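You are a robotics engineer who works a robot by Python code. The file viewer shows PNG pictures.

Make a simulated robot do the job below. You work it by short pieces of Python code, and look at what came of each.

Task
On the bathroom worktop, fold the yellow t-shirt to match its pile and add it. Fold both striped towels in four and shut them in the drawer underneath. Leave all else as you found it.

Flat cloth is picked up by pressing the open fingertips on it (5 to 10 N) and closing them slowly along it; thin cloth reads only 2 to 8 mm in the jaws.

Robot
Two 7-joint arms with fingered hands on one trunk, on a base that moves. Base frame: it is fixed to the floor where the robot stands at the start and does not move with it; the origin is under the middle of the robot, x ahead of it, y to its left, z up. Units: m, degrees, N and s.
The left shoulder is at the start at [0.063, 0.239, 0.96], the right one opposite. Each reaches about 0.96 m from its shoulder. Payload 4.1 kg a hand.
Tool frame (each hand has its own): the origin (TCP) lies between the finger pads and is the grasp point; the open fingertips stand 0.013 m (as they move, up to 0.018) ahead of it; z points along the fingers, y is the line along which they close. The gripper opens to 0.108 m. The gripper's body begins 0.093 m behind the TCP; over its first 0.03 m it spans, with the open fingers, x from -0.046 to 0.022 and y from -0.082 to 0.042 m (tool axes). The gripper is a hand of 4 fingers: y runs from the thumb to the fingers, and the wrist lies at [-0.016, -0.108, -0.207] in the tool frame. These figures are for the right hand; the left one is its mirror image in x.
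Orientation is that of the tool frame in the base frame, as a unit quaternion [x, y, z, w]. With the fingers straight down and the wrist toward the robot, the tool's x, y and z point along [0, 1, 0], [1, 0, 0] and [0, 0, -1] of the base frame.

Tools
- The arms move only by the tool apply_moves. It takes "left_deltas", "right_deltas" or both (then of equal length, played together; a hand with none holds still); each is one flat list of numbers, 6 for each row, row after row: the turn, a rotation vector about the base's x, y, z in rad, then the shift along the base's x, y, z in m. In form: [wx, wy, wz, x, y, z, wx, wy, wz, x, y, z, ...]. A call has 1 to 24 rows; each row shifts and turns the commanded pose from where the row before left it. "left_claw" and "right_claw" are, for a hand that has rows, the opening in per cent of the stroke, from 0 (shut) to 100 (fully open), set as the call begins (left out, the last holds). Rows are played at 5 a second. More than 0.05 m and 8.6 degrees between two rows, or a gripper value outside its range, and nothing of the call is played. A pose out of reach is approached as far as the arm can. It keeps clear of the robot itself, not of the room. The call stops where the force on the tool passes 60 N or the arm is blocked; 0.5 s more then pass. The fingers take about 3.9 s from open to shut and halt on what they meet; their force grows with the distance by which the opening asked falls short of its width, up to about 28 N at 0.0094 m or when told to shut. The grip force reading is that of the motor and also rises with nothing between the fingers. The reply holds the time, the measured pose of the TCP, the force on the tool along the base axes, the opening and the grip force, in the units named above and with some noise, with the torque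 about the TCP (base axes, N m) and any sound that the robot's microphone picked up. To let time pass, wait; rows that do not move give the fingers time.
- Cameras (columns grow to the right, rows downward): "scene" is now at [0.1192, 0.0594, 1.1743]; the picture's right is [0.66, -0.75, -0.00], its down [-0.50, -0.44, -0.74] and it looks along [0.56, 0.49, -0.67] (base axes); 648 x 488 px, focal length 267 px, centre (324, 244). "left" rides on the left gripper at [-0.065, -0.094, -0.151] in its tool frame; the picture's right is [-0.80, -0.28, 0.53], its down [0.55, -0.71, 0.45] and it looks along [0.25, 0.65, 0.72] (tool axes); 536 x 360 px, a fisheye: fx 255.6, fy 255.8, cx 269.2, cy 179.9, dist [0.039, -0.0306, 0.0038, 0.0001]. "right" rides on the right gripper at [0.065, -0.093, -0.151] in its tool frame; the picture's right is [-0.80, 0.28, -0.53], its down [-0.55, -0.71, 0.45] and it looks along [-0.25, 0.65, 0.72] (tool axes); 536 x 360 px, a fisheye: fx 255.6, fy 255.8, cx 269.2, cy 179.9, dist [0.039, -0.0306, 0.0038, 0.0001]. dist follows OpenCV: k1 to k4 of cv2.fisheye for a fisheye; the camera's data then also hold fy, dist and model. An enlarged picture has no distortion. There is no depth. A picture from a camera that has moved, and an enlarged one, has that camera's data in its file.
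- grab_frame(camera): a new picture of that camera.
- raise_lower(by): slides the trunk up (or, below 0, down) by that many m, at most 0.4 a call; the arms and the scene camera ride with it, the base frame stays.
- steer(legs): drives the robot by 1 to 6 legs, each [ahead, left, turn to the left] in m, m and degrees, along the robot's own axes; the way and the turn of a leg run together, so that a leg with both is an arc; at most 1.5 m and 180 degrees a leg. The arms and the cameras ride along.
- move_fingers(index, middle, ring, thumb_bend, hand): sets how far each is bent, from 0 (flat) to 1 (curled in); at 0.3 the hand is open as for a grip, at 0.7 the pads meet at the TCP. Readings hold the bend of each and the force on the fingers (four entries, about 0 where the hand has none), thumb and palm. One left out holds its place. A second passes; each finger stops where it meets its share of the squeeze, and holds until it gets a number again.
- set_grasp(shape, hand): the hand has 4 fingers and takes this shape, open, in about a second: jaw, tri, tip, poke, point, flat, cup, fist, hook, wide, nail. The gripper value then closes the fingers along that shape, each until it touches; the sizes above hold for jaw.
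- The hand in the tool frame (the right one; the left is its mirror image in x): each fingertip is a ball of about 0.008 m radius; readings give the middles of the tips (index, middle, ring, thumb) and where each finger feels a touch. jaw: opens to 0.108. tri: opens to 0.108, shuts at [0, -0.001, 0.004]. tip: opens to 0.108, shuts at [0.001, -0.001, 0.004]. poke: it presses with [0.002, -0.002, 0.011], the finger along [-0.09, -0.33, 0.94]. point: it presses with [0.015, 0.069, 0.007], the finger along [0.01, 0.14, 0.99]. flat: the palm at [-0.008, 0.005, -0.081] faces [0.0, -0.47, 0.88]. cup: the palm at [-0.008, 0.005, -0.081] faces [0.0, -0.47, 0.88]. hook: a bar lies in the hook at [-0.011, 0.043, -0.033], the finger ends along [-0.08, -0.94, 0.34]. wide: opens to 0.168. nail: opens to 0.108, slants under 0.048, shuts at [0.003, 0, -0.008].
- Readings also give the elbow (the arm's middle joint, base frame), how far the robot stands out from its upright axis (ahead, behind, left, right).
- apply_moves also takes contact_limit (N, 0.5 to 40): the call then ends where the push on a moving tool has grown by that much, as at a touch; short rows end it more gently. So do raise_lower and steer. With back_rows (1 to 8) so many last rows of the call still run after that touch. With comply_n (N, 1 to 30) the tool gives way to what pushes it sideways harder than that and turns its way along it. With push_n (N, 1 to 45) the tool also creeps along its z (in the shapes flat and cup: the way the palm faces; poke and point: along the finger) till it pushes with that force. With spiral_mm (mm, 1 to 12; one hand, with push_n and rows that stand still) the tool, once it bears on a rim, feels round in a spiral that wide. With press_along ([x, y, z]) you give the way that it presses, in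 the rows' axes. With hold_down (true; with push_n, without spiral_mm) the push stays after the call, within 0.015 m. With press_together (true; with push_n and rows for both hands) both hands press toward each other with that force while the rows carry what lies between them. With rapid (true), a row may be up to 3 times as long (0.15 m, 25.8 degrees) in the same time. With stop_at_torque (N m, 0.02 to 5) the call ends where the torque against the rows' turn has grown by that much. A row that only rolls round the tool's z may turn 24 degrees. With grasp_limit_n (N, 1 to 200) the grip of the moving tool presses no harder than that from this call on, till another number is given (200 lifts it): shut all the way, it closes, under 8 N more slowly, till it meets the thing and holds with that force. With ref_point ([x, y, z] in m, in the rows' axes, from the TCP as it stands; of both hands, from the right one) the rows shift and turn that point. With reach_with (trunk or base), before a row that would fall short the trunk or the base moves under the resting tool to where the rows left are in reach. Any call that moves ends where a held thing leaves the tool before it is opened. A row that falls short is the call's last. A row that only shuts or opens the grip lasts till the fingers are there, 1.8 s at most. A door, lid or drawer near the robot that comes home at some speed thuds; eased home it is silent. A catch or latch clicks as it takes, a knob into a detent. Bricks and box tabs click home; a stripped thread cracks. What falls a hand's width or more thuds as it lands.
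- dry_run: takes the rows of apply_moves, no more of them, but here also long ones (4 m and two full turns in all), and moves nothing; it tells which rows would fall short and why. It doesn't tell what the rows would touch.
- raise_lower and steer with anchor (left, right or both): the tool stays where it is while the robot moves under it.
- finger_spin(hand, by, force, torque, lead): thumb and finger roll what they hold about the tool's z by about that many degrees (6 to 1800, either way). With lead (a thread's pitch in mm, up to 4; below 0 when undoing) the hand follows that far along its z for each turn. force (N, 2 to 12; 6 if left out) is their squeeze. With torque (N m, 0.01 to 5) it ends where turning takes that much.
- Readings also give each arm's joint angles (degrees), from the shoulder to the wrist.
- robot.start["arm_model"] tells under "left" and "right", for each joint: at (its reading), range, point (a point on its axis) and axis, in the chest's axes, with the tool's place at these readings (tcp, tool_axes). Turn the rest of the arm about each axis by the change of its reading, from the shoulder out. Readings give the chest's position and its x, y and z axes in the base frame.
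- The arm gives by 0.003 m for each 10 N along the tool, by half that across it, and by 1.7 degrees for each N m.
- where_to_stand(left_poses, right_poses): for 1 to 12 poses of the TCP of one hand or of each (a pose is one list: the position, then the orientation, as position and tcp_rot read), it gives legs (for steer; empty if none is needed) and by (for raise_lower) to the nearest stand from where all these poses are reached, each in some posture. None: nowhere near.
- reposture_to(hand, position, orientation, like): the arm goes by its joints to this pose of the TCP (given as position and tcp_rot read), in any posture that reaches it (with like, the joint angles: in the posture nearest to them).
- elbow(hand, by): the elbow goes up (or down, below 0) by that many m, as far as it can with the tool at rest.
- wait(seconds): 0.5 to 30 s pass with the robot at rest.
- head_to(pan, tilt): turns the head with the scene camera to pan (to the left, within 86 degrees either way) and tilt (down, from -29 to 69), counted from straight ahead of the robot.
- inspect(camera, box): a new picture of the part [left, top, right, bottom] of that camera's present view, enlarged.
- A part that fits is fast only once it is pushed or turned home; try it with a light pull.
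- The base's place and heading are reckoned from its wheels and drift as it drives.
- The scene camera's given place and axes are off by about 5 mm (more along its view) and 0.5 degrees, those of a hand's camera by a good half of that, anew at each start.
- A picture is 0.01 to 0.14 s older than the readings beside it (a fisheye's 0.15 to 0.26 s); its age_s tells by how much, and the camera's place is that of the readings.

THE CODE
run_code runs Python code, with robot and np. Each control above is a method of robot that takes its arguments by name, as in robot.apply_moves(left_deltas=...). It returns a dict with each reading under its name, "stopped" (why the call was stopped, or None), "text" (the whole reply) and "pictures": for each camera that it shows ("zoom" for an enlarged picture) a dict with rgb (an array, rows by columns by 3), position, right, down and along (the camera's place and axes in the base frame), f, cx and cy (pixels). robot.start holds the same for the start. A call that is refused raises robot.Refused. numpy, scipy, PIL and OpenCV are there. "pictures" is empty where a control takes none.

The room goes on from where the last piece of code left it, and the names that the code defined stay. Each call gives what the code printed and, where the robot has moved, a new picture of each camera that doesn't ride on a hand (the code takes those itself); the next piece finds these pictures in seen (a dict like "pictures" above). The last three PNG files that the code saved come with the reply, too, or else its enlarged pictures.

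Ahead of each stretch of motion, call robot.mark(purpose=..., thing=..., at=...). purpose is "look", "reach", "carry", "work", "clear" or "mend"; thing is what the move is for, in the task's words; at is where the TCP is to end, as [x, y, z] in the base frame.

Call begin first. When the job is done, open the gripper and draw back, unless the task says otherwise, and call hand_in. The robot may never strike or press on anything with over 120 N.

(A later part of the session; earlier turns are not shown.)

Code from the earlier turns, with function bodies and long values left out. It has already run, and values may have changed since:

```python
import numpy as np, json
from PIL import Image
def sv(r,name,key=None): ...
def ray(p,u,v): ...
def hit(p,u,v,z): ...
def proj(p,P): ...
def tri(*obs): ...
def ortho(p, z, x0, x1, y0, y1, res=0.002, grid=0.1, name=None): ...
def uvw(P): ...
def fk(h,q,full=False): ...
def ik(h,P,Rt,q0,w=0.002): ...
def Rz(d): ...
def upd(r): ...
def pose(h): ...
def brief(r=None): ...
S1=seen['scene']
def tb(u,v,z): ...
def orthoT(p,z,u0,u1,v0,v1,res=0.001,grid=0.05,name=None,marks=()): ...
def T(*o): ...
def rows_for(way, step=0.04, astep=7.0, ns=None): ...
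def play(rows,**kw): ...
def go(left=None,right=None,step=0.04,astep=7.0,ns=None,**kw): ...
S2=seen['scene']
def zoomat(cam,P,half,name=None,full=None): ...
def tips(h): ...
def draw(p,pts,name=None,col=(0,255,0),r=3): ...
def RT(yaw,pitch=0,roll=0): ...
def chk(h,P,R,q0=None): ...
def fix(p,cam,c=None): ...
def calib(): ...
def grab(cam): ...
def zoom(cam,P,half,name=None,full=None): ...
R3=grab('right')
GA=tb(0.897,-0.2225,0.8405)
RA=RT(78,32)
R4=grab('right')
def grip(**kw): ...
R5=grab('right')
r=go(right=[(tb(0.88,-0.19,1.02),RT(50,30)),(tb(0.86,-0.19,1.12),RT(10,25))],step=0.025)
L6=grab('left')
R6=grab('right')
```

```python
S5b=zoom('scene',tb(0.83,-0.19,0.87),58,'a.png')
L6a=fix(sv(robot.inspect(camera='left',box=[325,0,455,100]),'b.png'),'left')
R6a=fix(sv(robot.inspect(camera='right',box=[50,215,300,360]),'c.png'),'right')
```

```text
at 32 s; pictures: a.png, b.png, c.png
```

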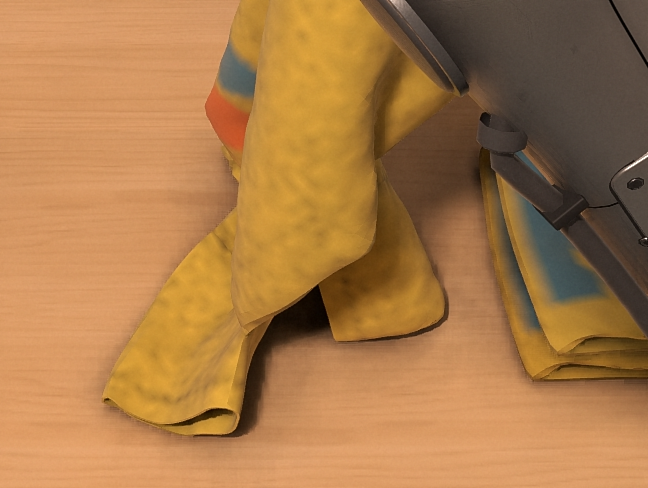

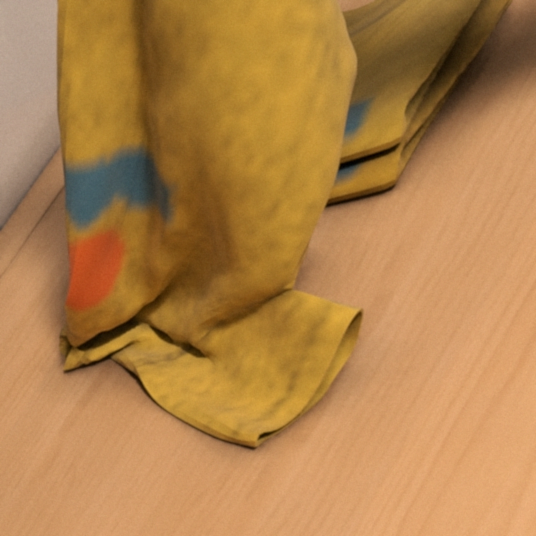

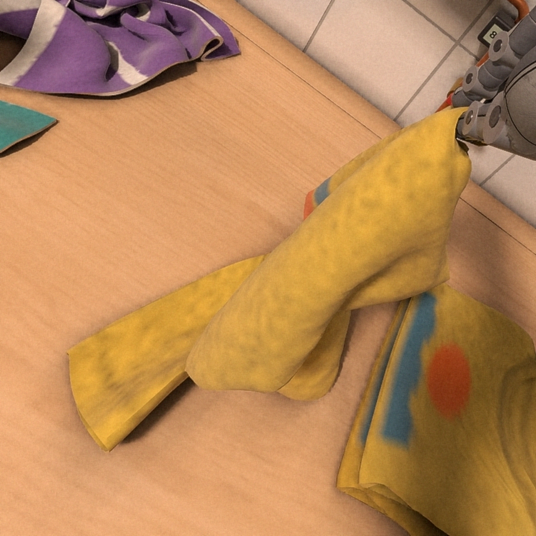

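```python
print('seam pt',T((S5b,246,331),(R6a,190,377)))
print('seam pt2',T((S5b,375,243),(R6a,285,385)))
print('sleeve1 top',T((S5b,104,400),(R6a,68,353),(L6a,256,447)),'bottom',T((S5b,238,430),(R6a,110,451),(L6a,362,311)))
o,d=ray(R6a,449,284)
for z in np.arange(0.88,1.06,0.02):
    P=o+d*(z-o[2])/d[2]; print(uvw(P),proj(S5b,P)[0].round())
o,d=ray(R6a,352,308)
for z in np.arange(0.86,1.0,0.02):
    P=o+d*(z-o[2])/d[2]; print('   ',uvw(P),proj(S5b,P)[0].round())
```

```text
seam pt (array([ 0.792, -0.152,  0.852]), [0.003, 0.003])
seam pt2 (array([ 0.789, -0.203,  0.927]), [0.0005, 0.0005])
sleeve1 top (array([ 0.784, -0.078,  0.802]), [0.0001, 0.0008, 0.001]) bottom (array([ 0.755, -0.146,  0.831]), [0.0054, 0.0027, 0.0033])
[ 0.927 -0.312  0.88 ] [541.  90.]
[ 0.914 -0.302  0.9  ] [535.  83.]
[ 0.9   -0.293  0.92 ] [529.  74.]
[ 0.887 -0.283  0.94 ] [523.  65.]
[ 0.874 -0.274  0.96 ] [516.  56.]
[ 0.86  -0.265  0.98 ] [509.  46.]
[ 0.847 -0.255  1.   ] [501.  35.]
[ 0.834 -0.246  1.02 ] [492.  23.]
[ 0.82  -0.237  1.04 ] [483.  10.]
[ 0.807 -0.227  1.06 ] [473.  -3.]
    [ 0.871 -0.232  0.86 ] [399. 197.]
    [ 0.861 -0.228  0.88 ] [398. 186.]
    [ 0.852 -0.224  0.9  ] [396. 175.]
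    [ 0.842 -0.219  0.92 ] [395. 163.]
    [ 0.833 -0.215  0.94 ] [393. 151.]
    [ 0.823 -0.21   0.96 ] [391. 137.]
    [ 0.814 -0.206  0.98 ] [390. 123.]
    [ 0.805 -0.201  1.   ] [388. 107.]
at 32 s; pictures: none, as the robot has not moved
```

```python
robot.mark(purpose='work',thing='yellow t-shirt, let it hang free',at=tb(0.86,-0.19,1.28).tolist())
r=upd(robot.raise_lower(by=0.16)); brief()
S6=grab('scene'); S6a=zoom('scene',tb(0.86,-0.18,1.02),110,'a.png')
L7=grab('left'); Image.fromarray(L7['rgb']).save('b.png')
R7=grab('right'); Image.fromarray(R7['rgb']).save('c.png')
```

```text
t 34.3 stopped None
  left [0.749 0.23  1.139] F [0.5, 0.7, -0.2] open 0.1076 grip 0.0 q [11, 79, -23, 137, 56, -56, 29] el [0.389 0.51  1.34 ]
  right [ 0.861 -0.189  1.28 ] F [-0.2, -1.2, -0.2] open 0.0 grip 27.9 q [37, 14, -28, 132, 0, -100, 34] el [ 0.583 -0.39   1.137]
at 37 s; pictures: scene, a.png, b.png, c.png
```

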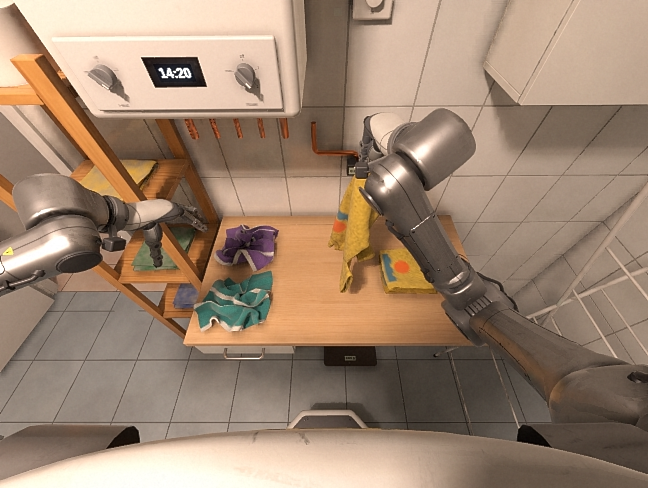

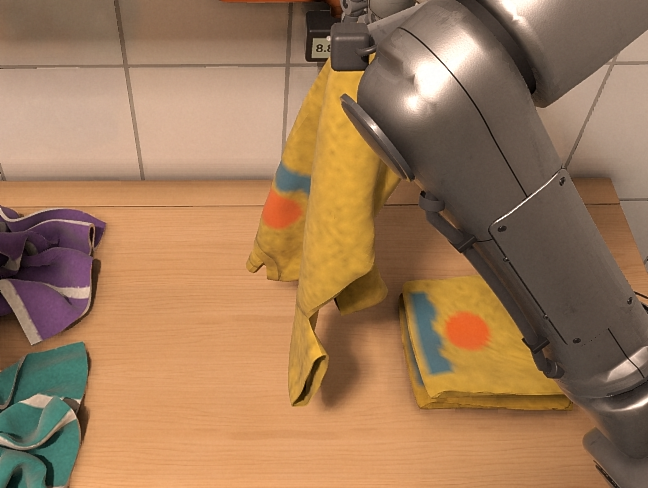

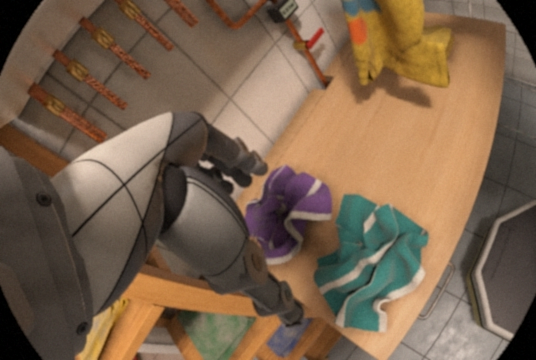

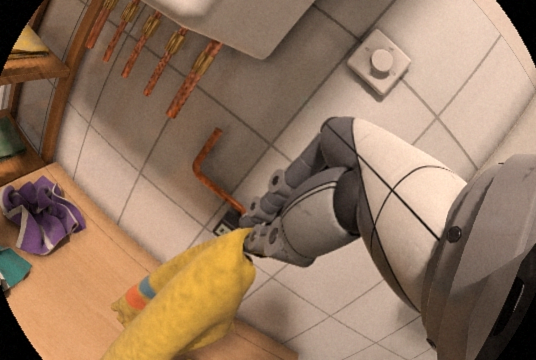

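```python
S6b=zoom('scene',tb(0.87,-0.17,0.92),58,'a.png')
L7a=fix(sv(robot.inspect(camera='left',box=[335,0,465,110]),'b.png'),'left')
R7a=fix(sv(robot.inspect(camera='right',box=[60,215,290,360]),'c.png'),'right')
```

```text
at 37 s; pictures: a.png, b.png, c.png
```

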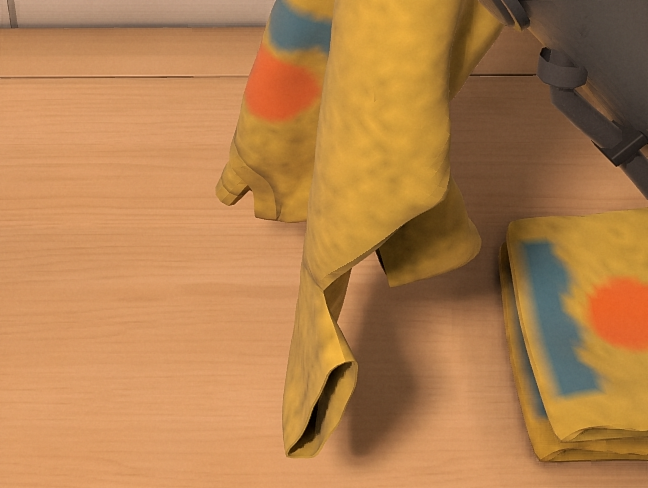

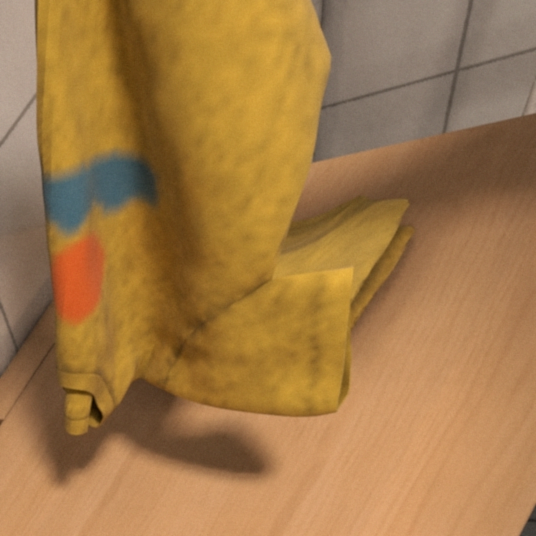

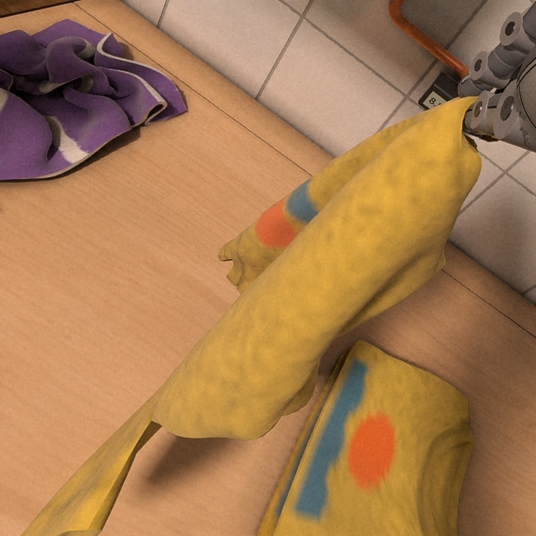

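```python
print('sleeve1 top',T((S6b,288,457),(L7a,338,412)),'sleeve1 bottom',T((S6b,353,362),(L7a,352,268)),'armpit',T((S6b,322,287),(L7a,274,279),(R7a,158,425)))
print('collar',T((S6b,228,205),(L7a,78,435)))
way=[(tb(0.93,-0.195,1.28),RT(30,25)),(tb(0.99,-0.19,1.245),RT(50,25)),(tb(0.96,-0.165,1.17),RT(55,25)),(tb(0.84,-0.075,1.02),RT(62,22)),(tb(0.74,0.0,0.89),RT(70,20)),(tb(0.69,0.035,0.835),RT(70,20))]
q=None
for P,R in way: q=chk('right',P,R,q)
rows=rows_for({'right':way},0.035)
print(len(rows['right'])); print(robot.dry_run(right_deltas=rows['right'][:24].ravel().tolist())['text'])
```

```text
sleeve1 top (array([ 0.738, -0.141,  0.919]), [0.0001, 0.0001]) sleeve1 bottom (array([ 0.748, -0.169,  0.999]), [0.0, 0.0]) armpit (array([ 0.784, -0.159,  1.007]), [0.003, 0.0018, 0.0026])
collar (array([ 0.91 , -0.113,  0.914]), [0.003, 0.003])
right [ 0.93  -0.195  1.28 ] q [39, 19, -17, 120, 27, -83, 17] err 0.0 0.0 elbow [ 0.599 -0.426  1.16 ] wrist [ 0.777 -0.302  1.422]
right [ 0.99  -0.19   1.245] q [44, 21, -11, 101, 53, -73, -10] err 0.0 0.0 elbow [ 0.621 -0.432  1.186] wrist [ 0.883 -0.343  1.387]
right [ 0.96  -0.165  1.17 ] q [36, 19, -15, 102, 54, -69, -17] err 0.0 0.0 elbow [ 0.584 -0.427  1.146] wrist [ 0.867 -0.326  1.312]
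right [ 0.84  -0.075  1.02 ] q [20, 12, -28, 107, 43, -61, -22] err 0.0 0.0 elbow [ 0.481 -0.392  1.072] wrist [ 0.771 -0.24   1.171]
right [0.74 0.   0.89] q [10, 7, -41, 98, 39, -50, -33] err 0.0 0.0 elbow [ 0.414 -0.36   1.046] wrist [ 0.696 -0.168  1.048]
right [0.69  0.035 0.835] q [5, 3, -45, 92, 35, -42, -36] err 0.0 0.0 elbow [ 0.374 -0.333  1.038] wrist [ 0.646 -0.133  0.993]
25
every row is in reach
right fingertips at the last pose, as now bent (base frame): [[0.617, 0.328, 0.851], [0.636, 0.332, 0.852], [0.654, 0.328, 0.854], [0.627, 0.318, 0.847]]
at 37 s; pictures: scene
```

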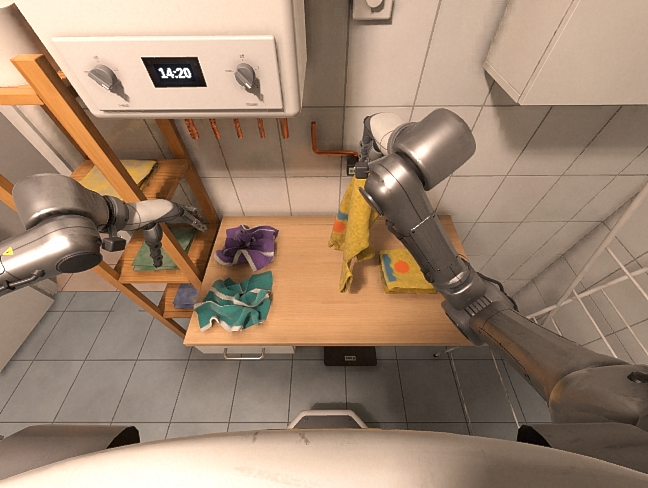

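```python
def hitu(p,px,py,uu):
    o,d=ray(p,px,py); n_=tb(1,0,0); return o+d*(uu-o@n_)/(d@n_)
P=hitu(S6,485,67,1.17); print('cab rear',uvw(P),'front',uvw(hit(S6,520,103,P[2])))
P=hitu(S6,303,100,1.17); print('boiler rear right',uvw(P),'front',uvw(hit(S6,295,116,P[2])),uvw(hit(S6,95,116,P[2])))
print('gauge',T((fix(S2,'scene'),362,121),(S6,360,167)),'valve',T((fix(S2,'scene'),379,160),(fix(R3,'right',np.zeros(6)),372,258)))
print('boiler knob',T((S6,247,76),(fix(S1,'scene'),408,22)),T((S6,101,77),(fix(S1,'scene'),303,20)))
```

```text
cab rear [ 1.17  -0.519  1.345] front [ 0.971 -0.521  1.345]
boiler rear right [ 1.17  -0.037  1.266] front [ 1.079 -0.02   1.266] [1.089 0.516 1.266]
gauge (array([ 1.135, -0.213,  1.061]), [0.0043, 0.0043]) valve (array([ 1.086, -0.255,  0.924]), [0.0351, 0.0351])
boiler knob (array([0.852, 0.025, 1.445]), [0.0012, 0.0012]) (array([0.836, 0.245, 1.45 ]), [0.003, 0.003])
at 37 s; pictures: none, as the robot has not moved
```

```python
way=[(tb(0.93,-0.19,1.26),RT(32,25)),(tb(1.0,-0.18,1.21),RT(55,25)),(tb(0.975,-0.165,1.14),RT(60,25)),(tb(0.84,-0.07,1.0),RT(65,22)),(tb(0.735,0.0,0.885),RT(70,20)),(tb(0.675,0.035,0.84),RT(70,20))]
robot.mark(purpose='work',thing='yellow t-shirt, spread face down',at=way[-1][0].tolist())
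r=go(right=way,step=0.036); brief()
S7=grab('scene'); S7a=zoom('scene',tb(0.85,-0.1,0.82),95,'a.png')
L8=grab('left'); L8a=zoom('left',tb(0.86,-0.08,0.82),95,'b.png',L8)
R8=grab('right'); Image.fromarray(R8['rgb']).save('c.png')
```

```text
t 44.0 stopped None
  left [0.749 0.23  1.14 ] F [-0.2, 0.2, 0.5] open 0.1076 grip 0.0 q [11, 78, -24, 137, 56, -56, 29] el [0.391 0.509 1.34 ]
  right [0.673 0.034 0.842] F [1.3, -0.8, 1.1] open 0.0 grip 28.2 q [6, 9, -53, 95, 30, -37, -24] el [ 0.382 -0.37   1.041]
at 44 s; pictures: scene, a.png, b.png, c.png
```

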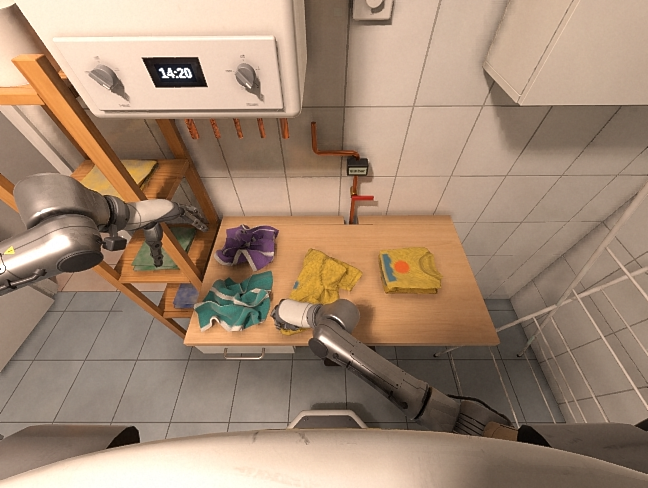

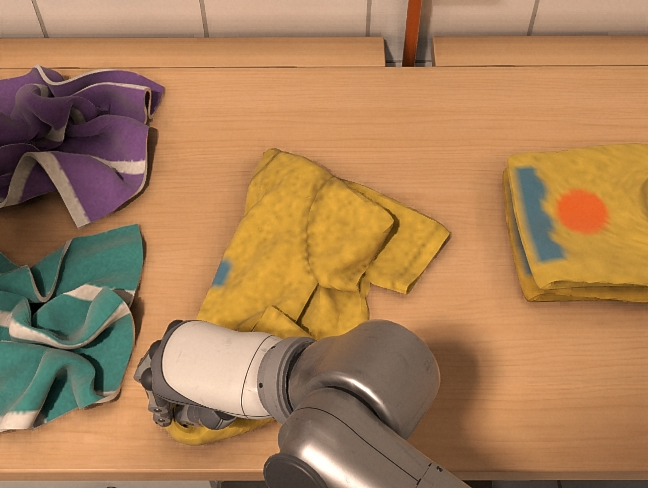

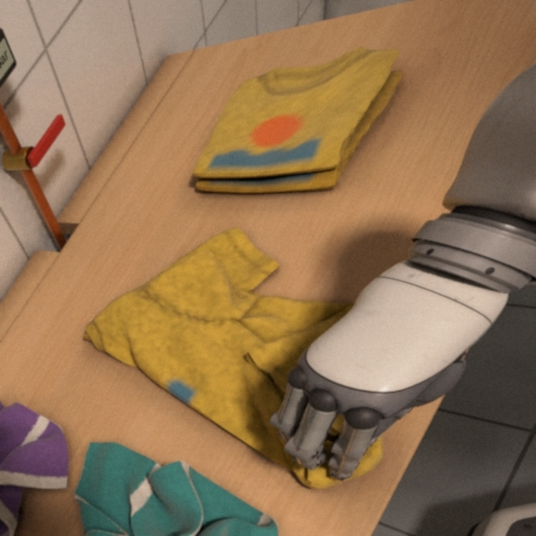

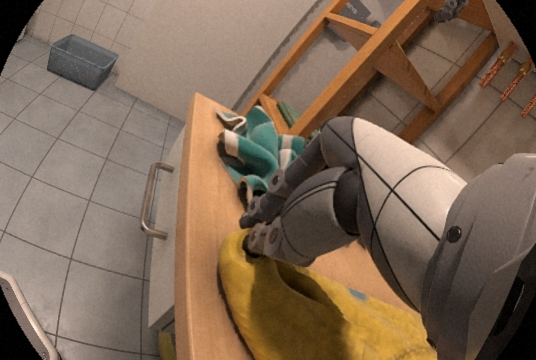

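```python
robot.mark(purpose='clear',thing='yellow t-shirt',at=tb(0.76,-0.38,1.08).tolist())
r=grip(right=35)
r=go(right=[(tb(0.665,0.03,0.90),RT(68,20)),(tb(0.70,-0.12,1.02),RT(50,10)),(tb(0.76,-0.38,1.08),RT(30,0))],step=0.045,right_claw=50); brief()
S8=grab('scene'); S8a=zoom('scene',tb(0.82,-0.08,0.81),72,None)
Image.fromarray(S8a['rgb']).save('a.png')
orthoT(S8a,0.805,0.62,1.02,-0.3,0.12,res=0.0006,grid=0.05,name='b.png')
L9=grab('left'); L9a=zoom('left',tb(0.83,-0.06,0.81),85,'c.png',L9)
```

```text
t 49.1 stopped None
  left [0.749 0.229 1.14 ] F [0.6, 0.8, 1.1] open 0.1076 grip 0.0 q [11, 79, -24, 137, 56, -56, 29] el [0.389 0.51  1.341]
  right [ 0.76  -0.381  1.08 ] F [-1.1, 0.5, -1.8] open 0.0541 grip 0.1 q [8, 39, -11, 133, 42, -86, 9] el [ 0.399 -0.573  1.124]
at 49 s; pictures: scene, a.png, b.png, c.png
```

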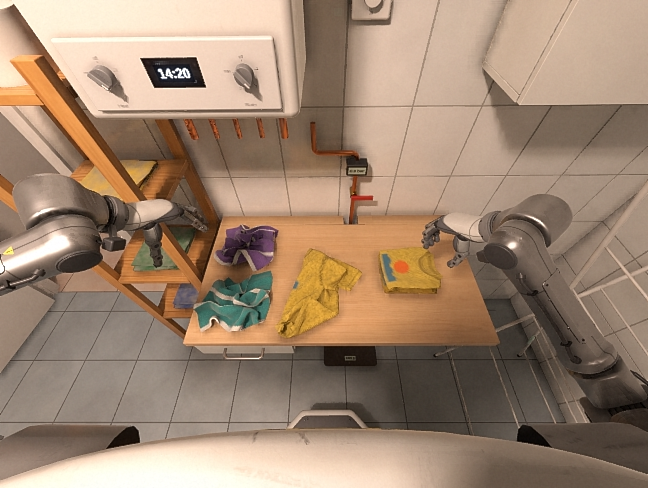

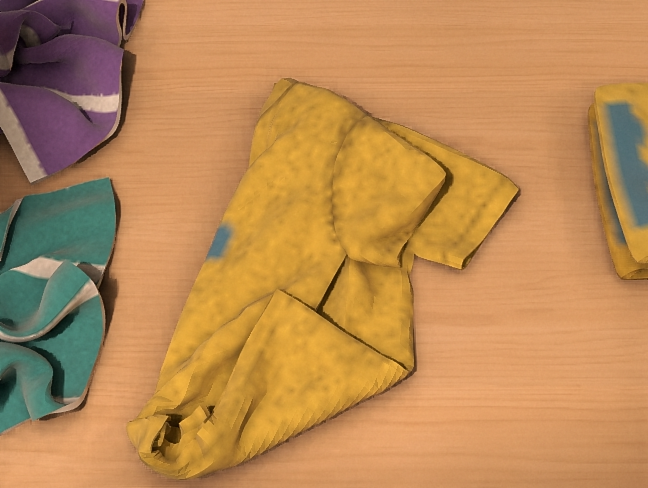

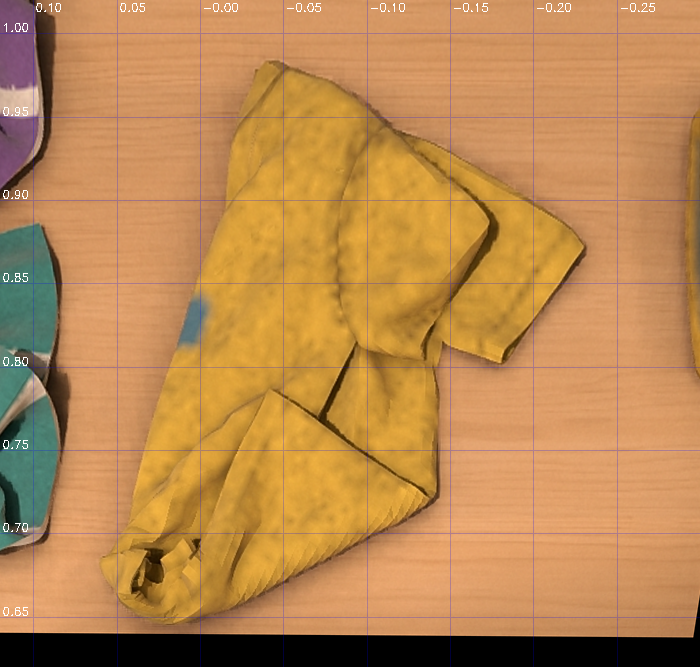

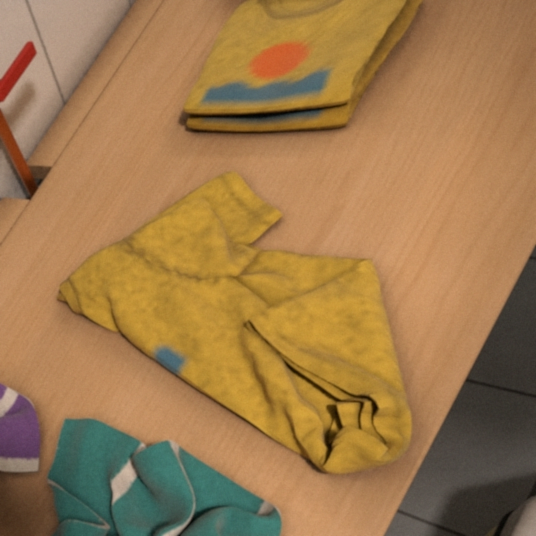

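```python
n_=np.array([0.573,0.819]); c_=np.array([-0.819,0.573])
g=np.array([0.873,-0.230])+0.026*c_+0.012*n_
G1=tb(g[0],g[1],0.812); R1=RT(55,0); print(g)
robot.mark(purpose='reach',thing='yellow t-shirt, right sleeve',at=G1.tolist())
r=upd(robot.raise_lower(by=-0.14))
r=go(right=[(G1+np.array([0,0,0.06])+tb(-0.01,-0.02,0),RT(52,0)),(G1+np.array([0,0,0.025]),R1)],step=[0.04,0.025],right_claw=37); brief()
R9=grab('right'); R9a=zoom('right',G1,60,None,R9)
tp=tips('right'); tp[:,2]=0.801
draw(R9a,tp,'a.png',r=8)
print(r['right_fingertips'])
```

```text
[ 0.858582 -0.205274]
t 53.3 stopped None
  left [0.749 0.23  1.001] F [0.0, 0.4, 0.7] open 0.1076 grip 0.0 q [11, 79, -23, 137, 56, -56, 29] el [0.389 0.51  1.202]
  right [ 0.859 -0.204  0.836] F [-0.7, 0.4, 0.2] open 0.0385 grip 0.2 q [26, 25, -32, 103, 43, -72, -11] el [ 0.516 -0.469  0.972]
[[0.008, 0.0276, 0.0056], [-0.0105, 0.0274, 0.0046], [-0.0275, 0.0286, -0.0004], [-0.0021, -0.0278, 0.0027]]
at 53 s; pictures: scene, a.png
```

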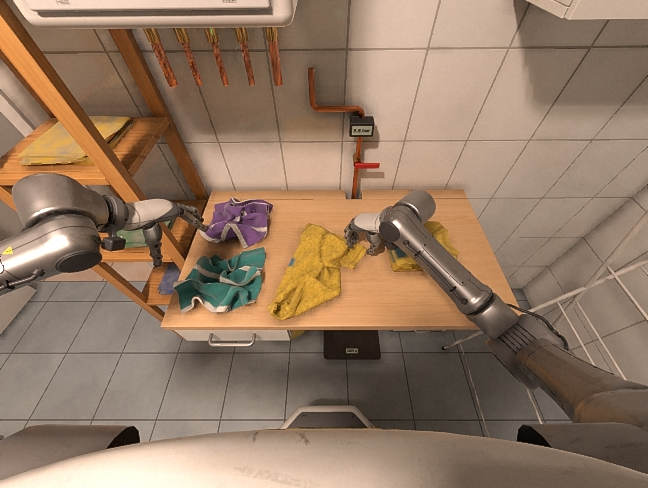

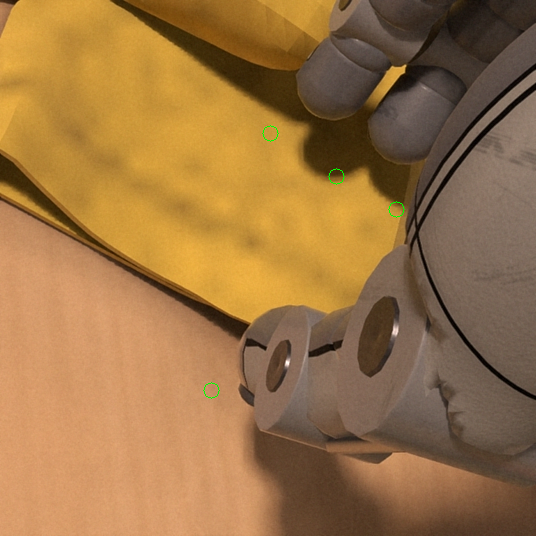

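```python
r=go(right=(G1+np.array([0,0,0.003]),R1),step=0.012); brief()
r=grip(right=37,n=4,push_n=6); brief(); print(r['right_finger forces'],r['right_fingertips'])
r=grip(right=0,n=1,push_n=6); brief(); print(r['right_finger forces'],r['right_fingertips'])
R10a=zoom('right',G1,60,'a.png')
```

```text
t 54.1 stopped None
  left [0.749 0.229 1.001] F [0.0, 0.4, 0.7] open 0.1076 grip 0.0 q [11, 79, -23, 137, 56, -56, 29] el [0.389 0.51  1.202]
  right [ 0.859 -0.206  0.815] F [-0.4, -1.4, 2.3] open 0.0385 grip 0.0 q [24, 24, -32, 100, 42, -69, -13] el [ 0.51  -0.466  0.968]
t 55.1 stopped None
  left [0.749 0.23  1.001] F [0.0, 0.5, 0.7] open 0.1076 grip 0.1 q [11, 79, -23, 137, 56, -56, 29] el [0.39  0.509 1.201]
  right [ 0.859 -0.206  0.814] F [-0.1, -1.2, 4.5] open 0.0408 grip 0.0 q [24, 24, -32, 100, 42, -69, -13] el [ 0.508 -0.466  0.968]
[0.1, 0.1, 0.0, 0.0, 0.0, 0.0] [[0.0091, 0.028, 0.0038], [-0.0098, 0.0266, 0.0041], [-0.0275, 0.0286, -0.0004], [-0.0021, -0.0278, 0.0027]]
t 58.0 stopped None
  left [0.749 0.229 1.001] F [0.0, 0.4, 0.7] open 0.1076 grip 0.1 q [11, 79, -23, 137, 56, -56, 29] el [0.39  0.509 1.201]
  right [ 0.858 -0.206  0.814] F [0.1, -0.1, 4.6] open 0.0 grip 28.3 q [24, 24, -32, 100, 42, -69, -13] el [ 0.509 -0.467  0.968]
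[0.1, 0.0, 0.0, 0.0, 0.1, 0.0] [[0.009, 0.0031, 0.0051], [-0.0083, 0.0053, 0.0034], [-0.027, 0.001, -0.0004], [0.0023, -0.0086, 0.0038]]
at 58 s; pictures: scene, a.png
```

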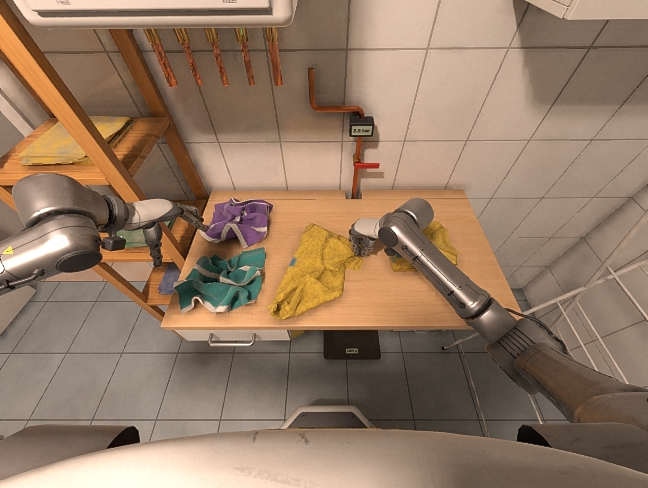

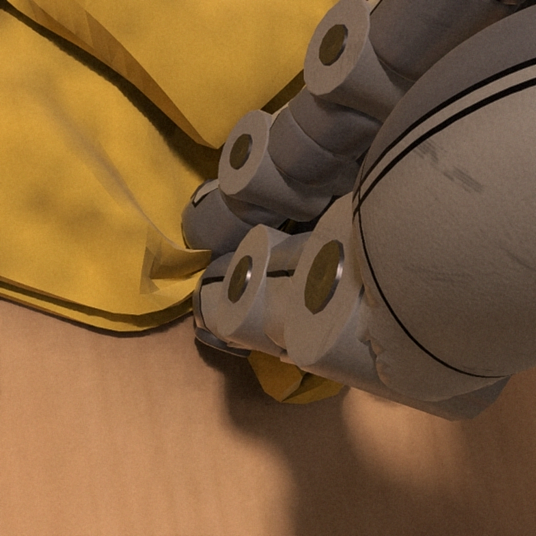

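```python
robot.mark(purpose='work',thing='yellow t-shirt, open it out',at=tb(0.90,-0.10,1.01).tolist())
r=go(right=[(tb(0.862,-0.20,0.85),RT(55,0)),(tb(0.88,-0.16,0.93),RT(60,5)),(tb(0.90,-0.10,1.01),RT(70,10))],step=[0.015,0.03,0.03]); brief()
S9=grab('scene'); S9a=zoom('scene',tb(0.84,-0.06,0.88),85,'a.png')
L10=grab('left'); Image.fromarray(L10['rgb']).save('b.png')
```

```text
t 60.9 stopped None
  left [0.749 0.229 1.001] F [0.3, 0.2, -0.2] open 0.1076 grip 0.1 q [11, 79, -23, 137, 56, -56, 29] el [0.389 0.51  1.202]
  right [ 0.9   -0.099  1.008] F [-0.2, -0.9, -2.6] open 0.0 grip 28.3 q [44, 21, -28, 102, 60, -78, -15] el [ 0.618 -0.423  1.041]
at 61 s; pictures: scene, a.png, b.png
```

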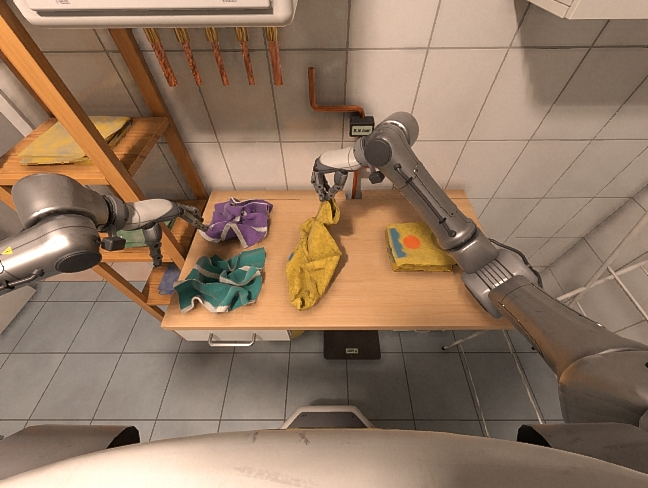

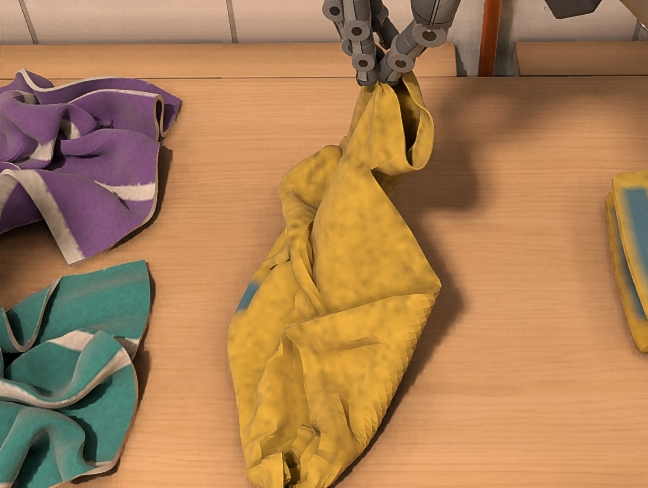

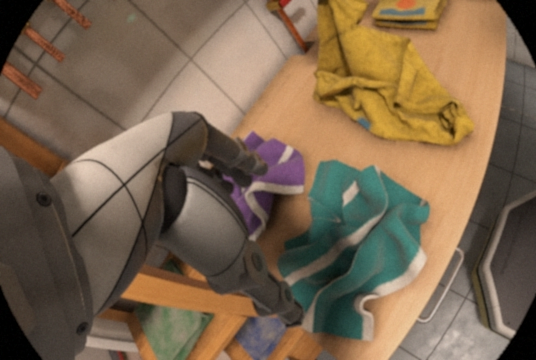

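```python
L10a=zoom('left',tb(0.87,-0.06,0.85),65,'a.png',L10)
S9b=zoom('scene',tb(0.88,-0.07,0.86),54,'b.png')
R11=grab('right'); R11a=fix(sv(robot.inspect(camera='right',box=[60,170,300,360]),'c.png'),'right')
```

```text
at 61 s; pictures: a.png, b.png, c.png
```

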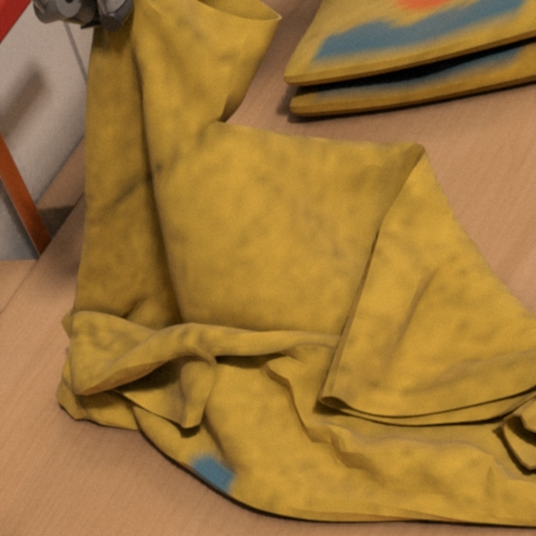

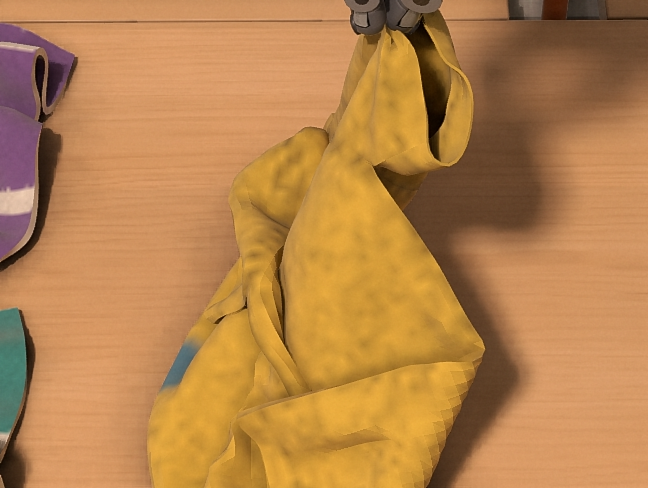

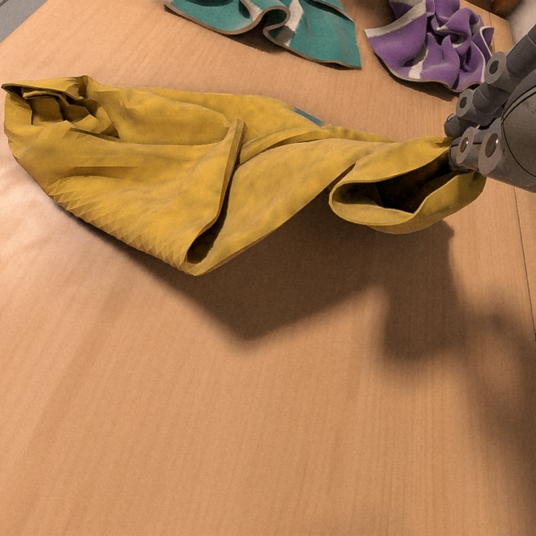

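```python
L10b=zoom('left',tb(0.91,-0.04,0.83),28,'a.png',L10)
print('top corner',T((L10a,76,392),(S9b,232,190)))
print('bottom corner',T((L10a,190,430),(S9b,215,322)))
print('shoulder',T((L10a,68,315),(S9b,310,128)))
print('B',T((L10a,322,401),(S9b,238,412),(R11a,241,121)))
print('armpit1',T((L10a,220,122),(S9b,372,166)))
print('seamfold',T((L10a,422,146),(S9b,484,349),(R11a,196,274)))
```

```text
top corner (array([ 0.943, -0.016,  0.837]), [0.0028, 0.0028])
bottom corner (array([ 0.864, -0.011,  0.823]), [0.0013, 0.0013])
shoulder (array([ 0.967, -0.058,  0.858]), [0.0025, 0.0025])
B (array([ 0.794, -0.027,  0.842]), [0.001, 0.0012, 0.0013])
armpit1 (array([ 0.858, -0.092,  0.945]), [0.0004, 0.0004])
seamfold (array([ 0.8  , -0.142,  0.884]), [0.0024, 0.0012, 0.0014])
at 61 s; pictures: a.png
```

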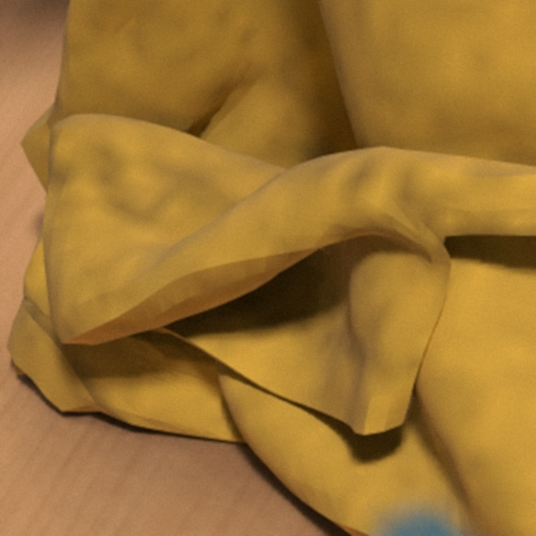

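```python
G2=tb(0.937,-0.030,0.843); R2_=RT(-78,35); chk('left',G2,R2_)
robot.mark(purpose='reach',thing='yellow t-shirt, left sleeve',at=G2.tolist())
r=go(left=[(tb(0.86,0.08,0.95),RT(-60,22)),(G2-R2_[:,2]*0.05,R2_)],step=0.04,left_claw=34); brief()
L11=grab('left'); L11a=zoom('left',G2,55,None,L11)
draw(L11a,[G2,tb(0.943,-0.016,0.837)],'a.png',r=6)
Image.fromarray(L11['rgb']).save('b.png')
```

```text
left [ 0.937 -0.03   0.843] q [34, 20, -16, 68, 95, -65, -74] err 0.0 0.0 elbow [0.574 0.234 1.   ] wrist [0.91  0.176 0.95 ]
t 64.5 stopped None
  left [ 0.931 -0.003  0.883] F [0.4, 0.2, 1.5] open 0.0374 grip 0.0 q [38, 35, -33, 77, 113, -53, -71] el [0.58  0.317 1.049]
  right [ 0.9   -0.1    1.008] F [0.1, -1.6, 0.1] open 0.0 grip 27.6 q [44, 21, -28, 103, 60, -79, -14] el [ 0.617 -0.423  1.04 ]
at 64 s; pictures: scene, a.png, b.png
```

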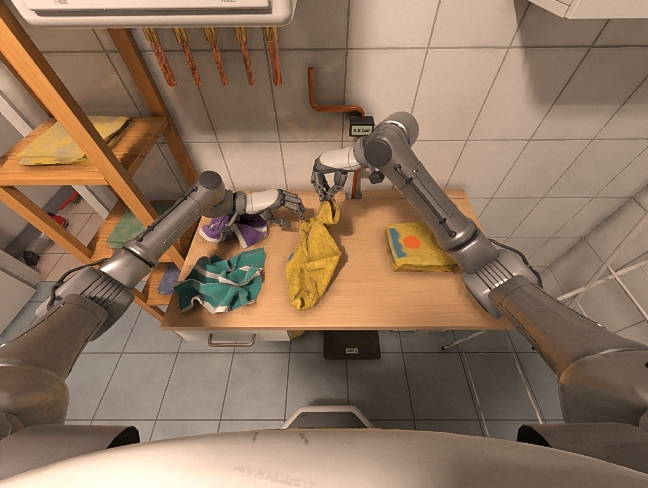

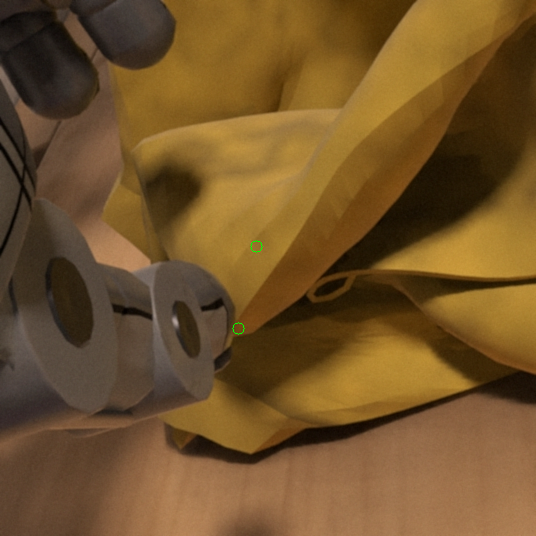

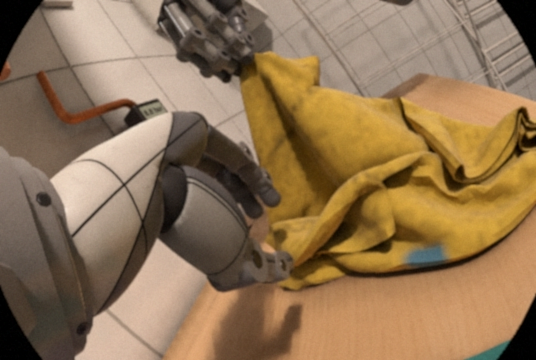

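```python
G2=tb(0.938,-0.031,0.841)
r=go(left=(G2,R2_),step=0.015); brief()
r=grip(left=0); brief(); print(r['left_fingertips'])
robot.mark(purpose='work',thing='yellow t-shirt, lift by the sleeves',at=tb(0.92,0.03,0.93).tolist())
r=go(left=(tb(0.92,0.03,0.93),RT(-78,30)),right=(tb(0.90,-0.17,1.0),RT(72,15)),step=0.025); brief()
S10=grab('scene'); S10a=zoom('scene',tb(0.86,-0.06,0.9),85,'a.png')
L12=grab('left'); Image.fromarray(L12['rgb']).save('b.png')
```

```text
t 66.5 stopped None
  left [ 0.938 -0.031  0.841] F [-1.5, 0.2, 1.6] open 0.0374 grip 0.2 q [39, 29, -33, 68, 112, -54, -77] el [0.591 0.277 1.036]
  right [ 0.9   -0.1    1.008] F [0.7, -0.9, -0.9] open 0.0 grip 27.9 q [44, 21, -28, 103, 60, -79, -14] el [ 0.617 -0.423  1.04 ]
t 69.0 stopped None
  left [ 0.939 -0.031  0.841] F [-1.5, 0.1, 1.7] open 0.0 grip 28.2 q [39, 29, -33, 68, 112, -54, -77] el [0.591 0.277 1.036]
  right [ 0.9   -0.1    1.008] F [0.7, -1.0, -0.9] open 0.0 grip 28.4 q [44, 21, -28, 103, 60, -79, -14] el [ 0.617 -0.423  1.04 ]
[[-0.0103, 0.0035, 0.0055], [0.0087, 0.0024, 0.0068], [0.0268, 0.0002, 0.0003], [-0.0002, -0.0095, 0.0035]]
t 71.7 stopped None
  left [0.92  0.03  0.931] F [0.3, -1.2, 0.8] open 0.0 grip 27.2 q [38, 43, -34, 88, 109, -53, -60] el [0.573 0.36  1.081]
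  right [ 0.9  -0.17  1.  ] F [-1.7, -1.2, -2.1] open 0.0 grip 28.0 q [38, 27, -21, 105, 69, -76, -24] el [ 0.588 -0.475  1.031]
at 72 s; pictures: scene, a.png, b.png
```

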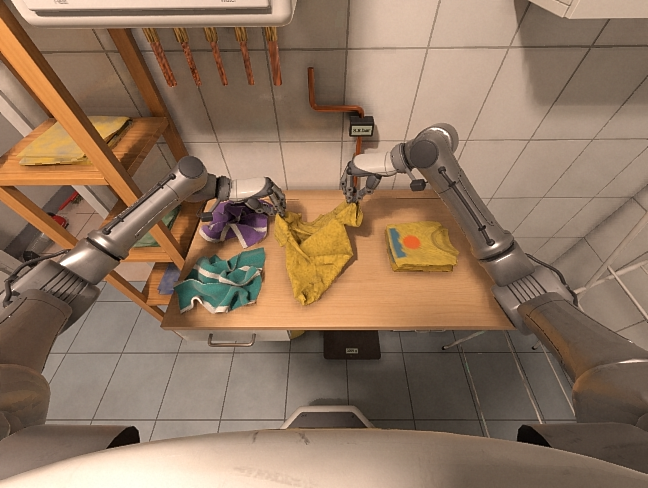

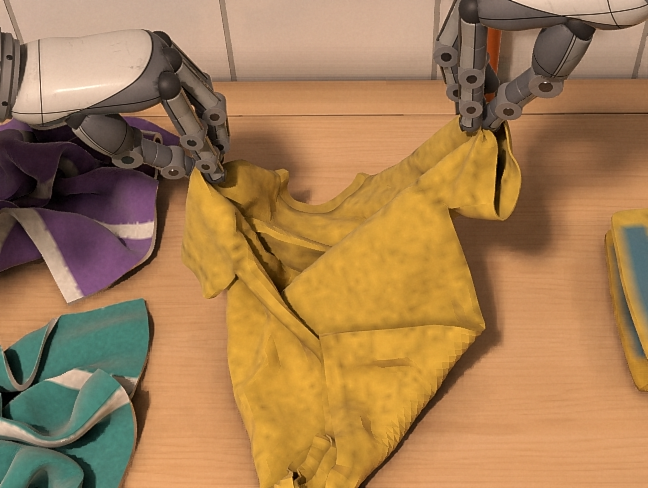

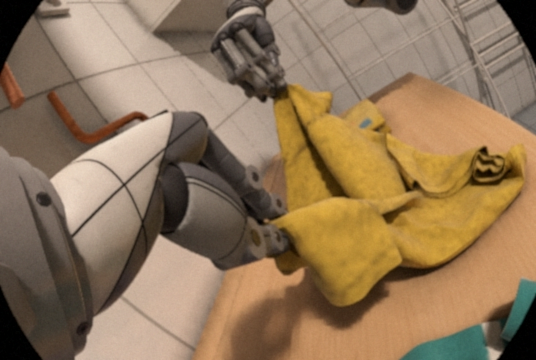

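```python
PL=tb(0.80,0.055,1.19);PR=tb(0.80,-0.245,1.19)
chk('left',PL,RT(-72,30));chk('right',PR,RT(72,30))
robot.mark(purpose='work',thing='yellow t-shirt, let it hang open',at=PL.tolist())
r=go(left=[(tb(0.87,0.045,1.06),RT(-75,30)),(PL,RT(-72,30))],right=[(tb(0.87,-0.22,1.07),RT(72,22)),(PR,RT(72,30))],step=0.03); brief()
S11=grab('scene'); S11a=zoom('scene',tb(0.80,-0.095,1.05),140,'a.png')
L13=grab('left'); R13=grab('right'); Image.fromarray(np.vstack([L13['rgb'],R13['rgb']])).save('b.png')
```

```text
left [0.8   0.055 1.19 ] q [40, 70, -22, 128, 108, -45, -17] err 0.0 0.0 elbow [0.512 0.471 1.217] wrist [0.755 0.248 1.315]
right [ 0.8   -0.245  1.19 ] q [34, 38, 2, 128, 90, -80, -10] err 0.0 0.0 elbow [ 0.559 -0.554  1.057] wrist [ 0.754 -0.438  1.315]
t 75.3 stopped None
  left [0.8   0.056 1.19 ] F [-0.5, -0.1, 1.5] open 0.0 grip 28.5 q [41, 72, -23, 128, 108, -44, -17] el [0.509 0.475 1.227]
  right [ 0.8   -0.244  1.191] F [0.7, -0.4, -0.2] open 0.0 grip 27.8 q [34, 38, 3, 129, 90, -80, -9] el [ 0.556 -0.552  1.056]
at 79 s; pictures: scene, a.png, b.png
```

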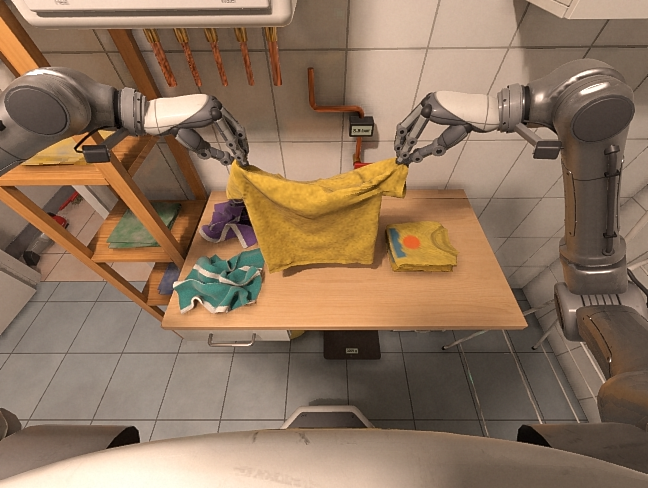

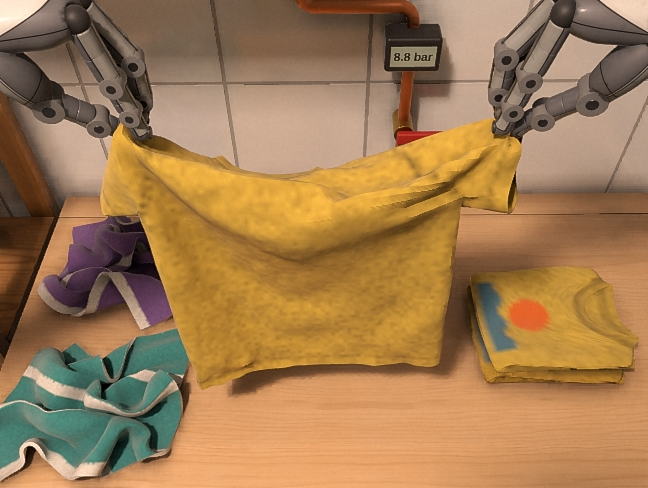

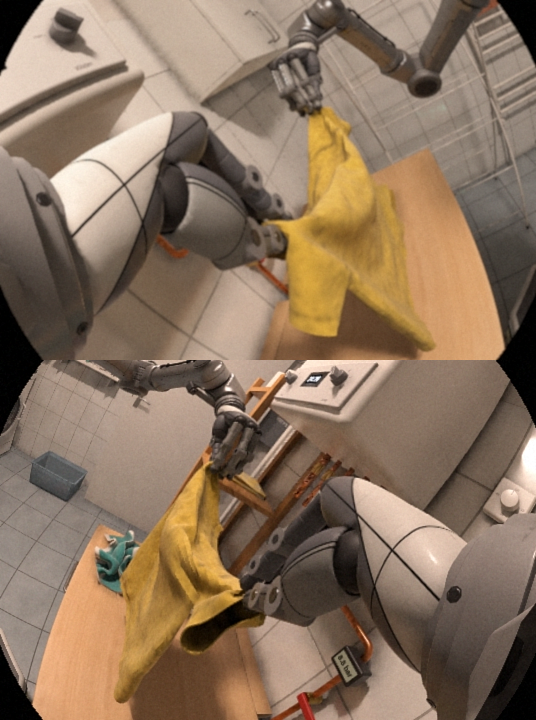

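```python
L13a=fix(sv(robot.inspect(camera='left',box=[240,90,470,360]),'a.png'),'left')
R13a=fix(sv(robot.inspect(camera='right',box=[70,80,330,360]),'b.png'),'right')
print('A',T((S11a,201,387),(L13,432,348),(R13,124,232)))
print('B',T((S11a,438,366),(R13,121,342),(L13,390,187)))
print('armpit R',T((S11a,461,199),(R13,190,262)))
print('cuffL',T((S11a,104,214),(L13,292,330)),T((S11a,140,216),(L13,336,335)))
```

```text
A (array([0.754, 0.043, 0.864]), [0.0078, 0.0062, 0.0063])
B (array([ 0.749, -0.234,  0.958]), [0.0339, 0.0143, 0.0247])
armpit R (array([ 0.786, -0.216,  1.113]), [0.0047, 0.0047])
cuffL (array([0.806, 0.101, 1.109]), [0.0163, 0.0163]) (array([0.808, 0.081, 1.075]), [0.0053, 0.0053])
at 83 s; pictures: a.png, b.png
```

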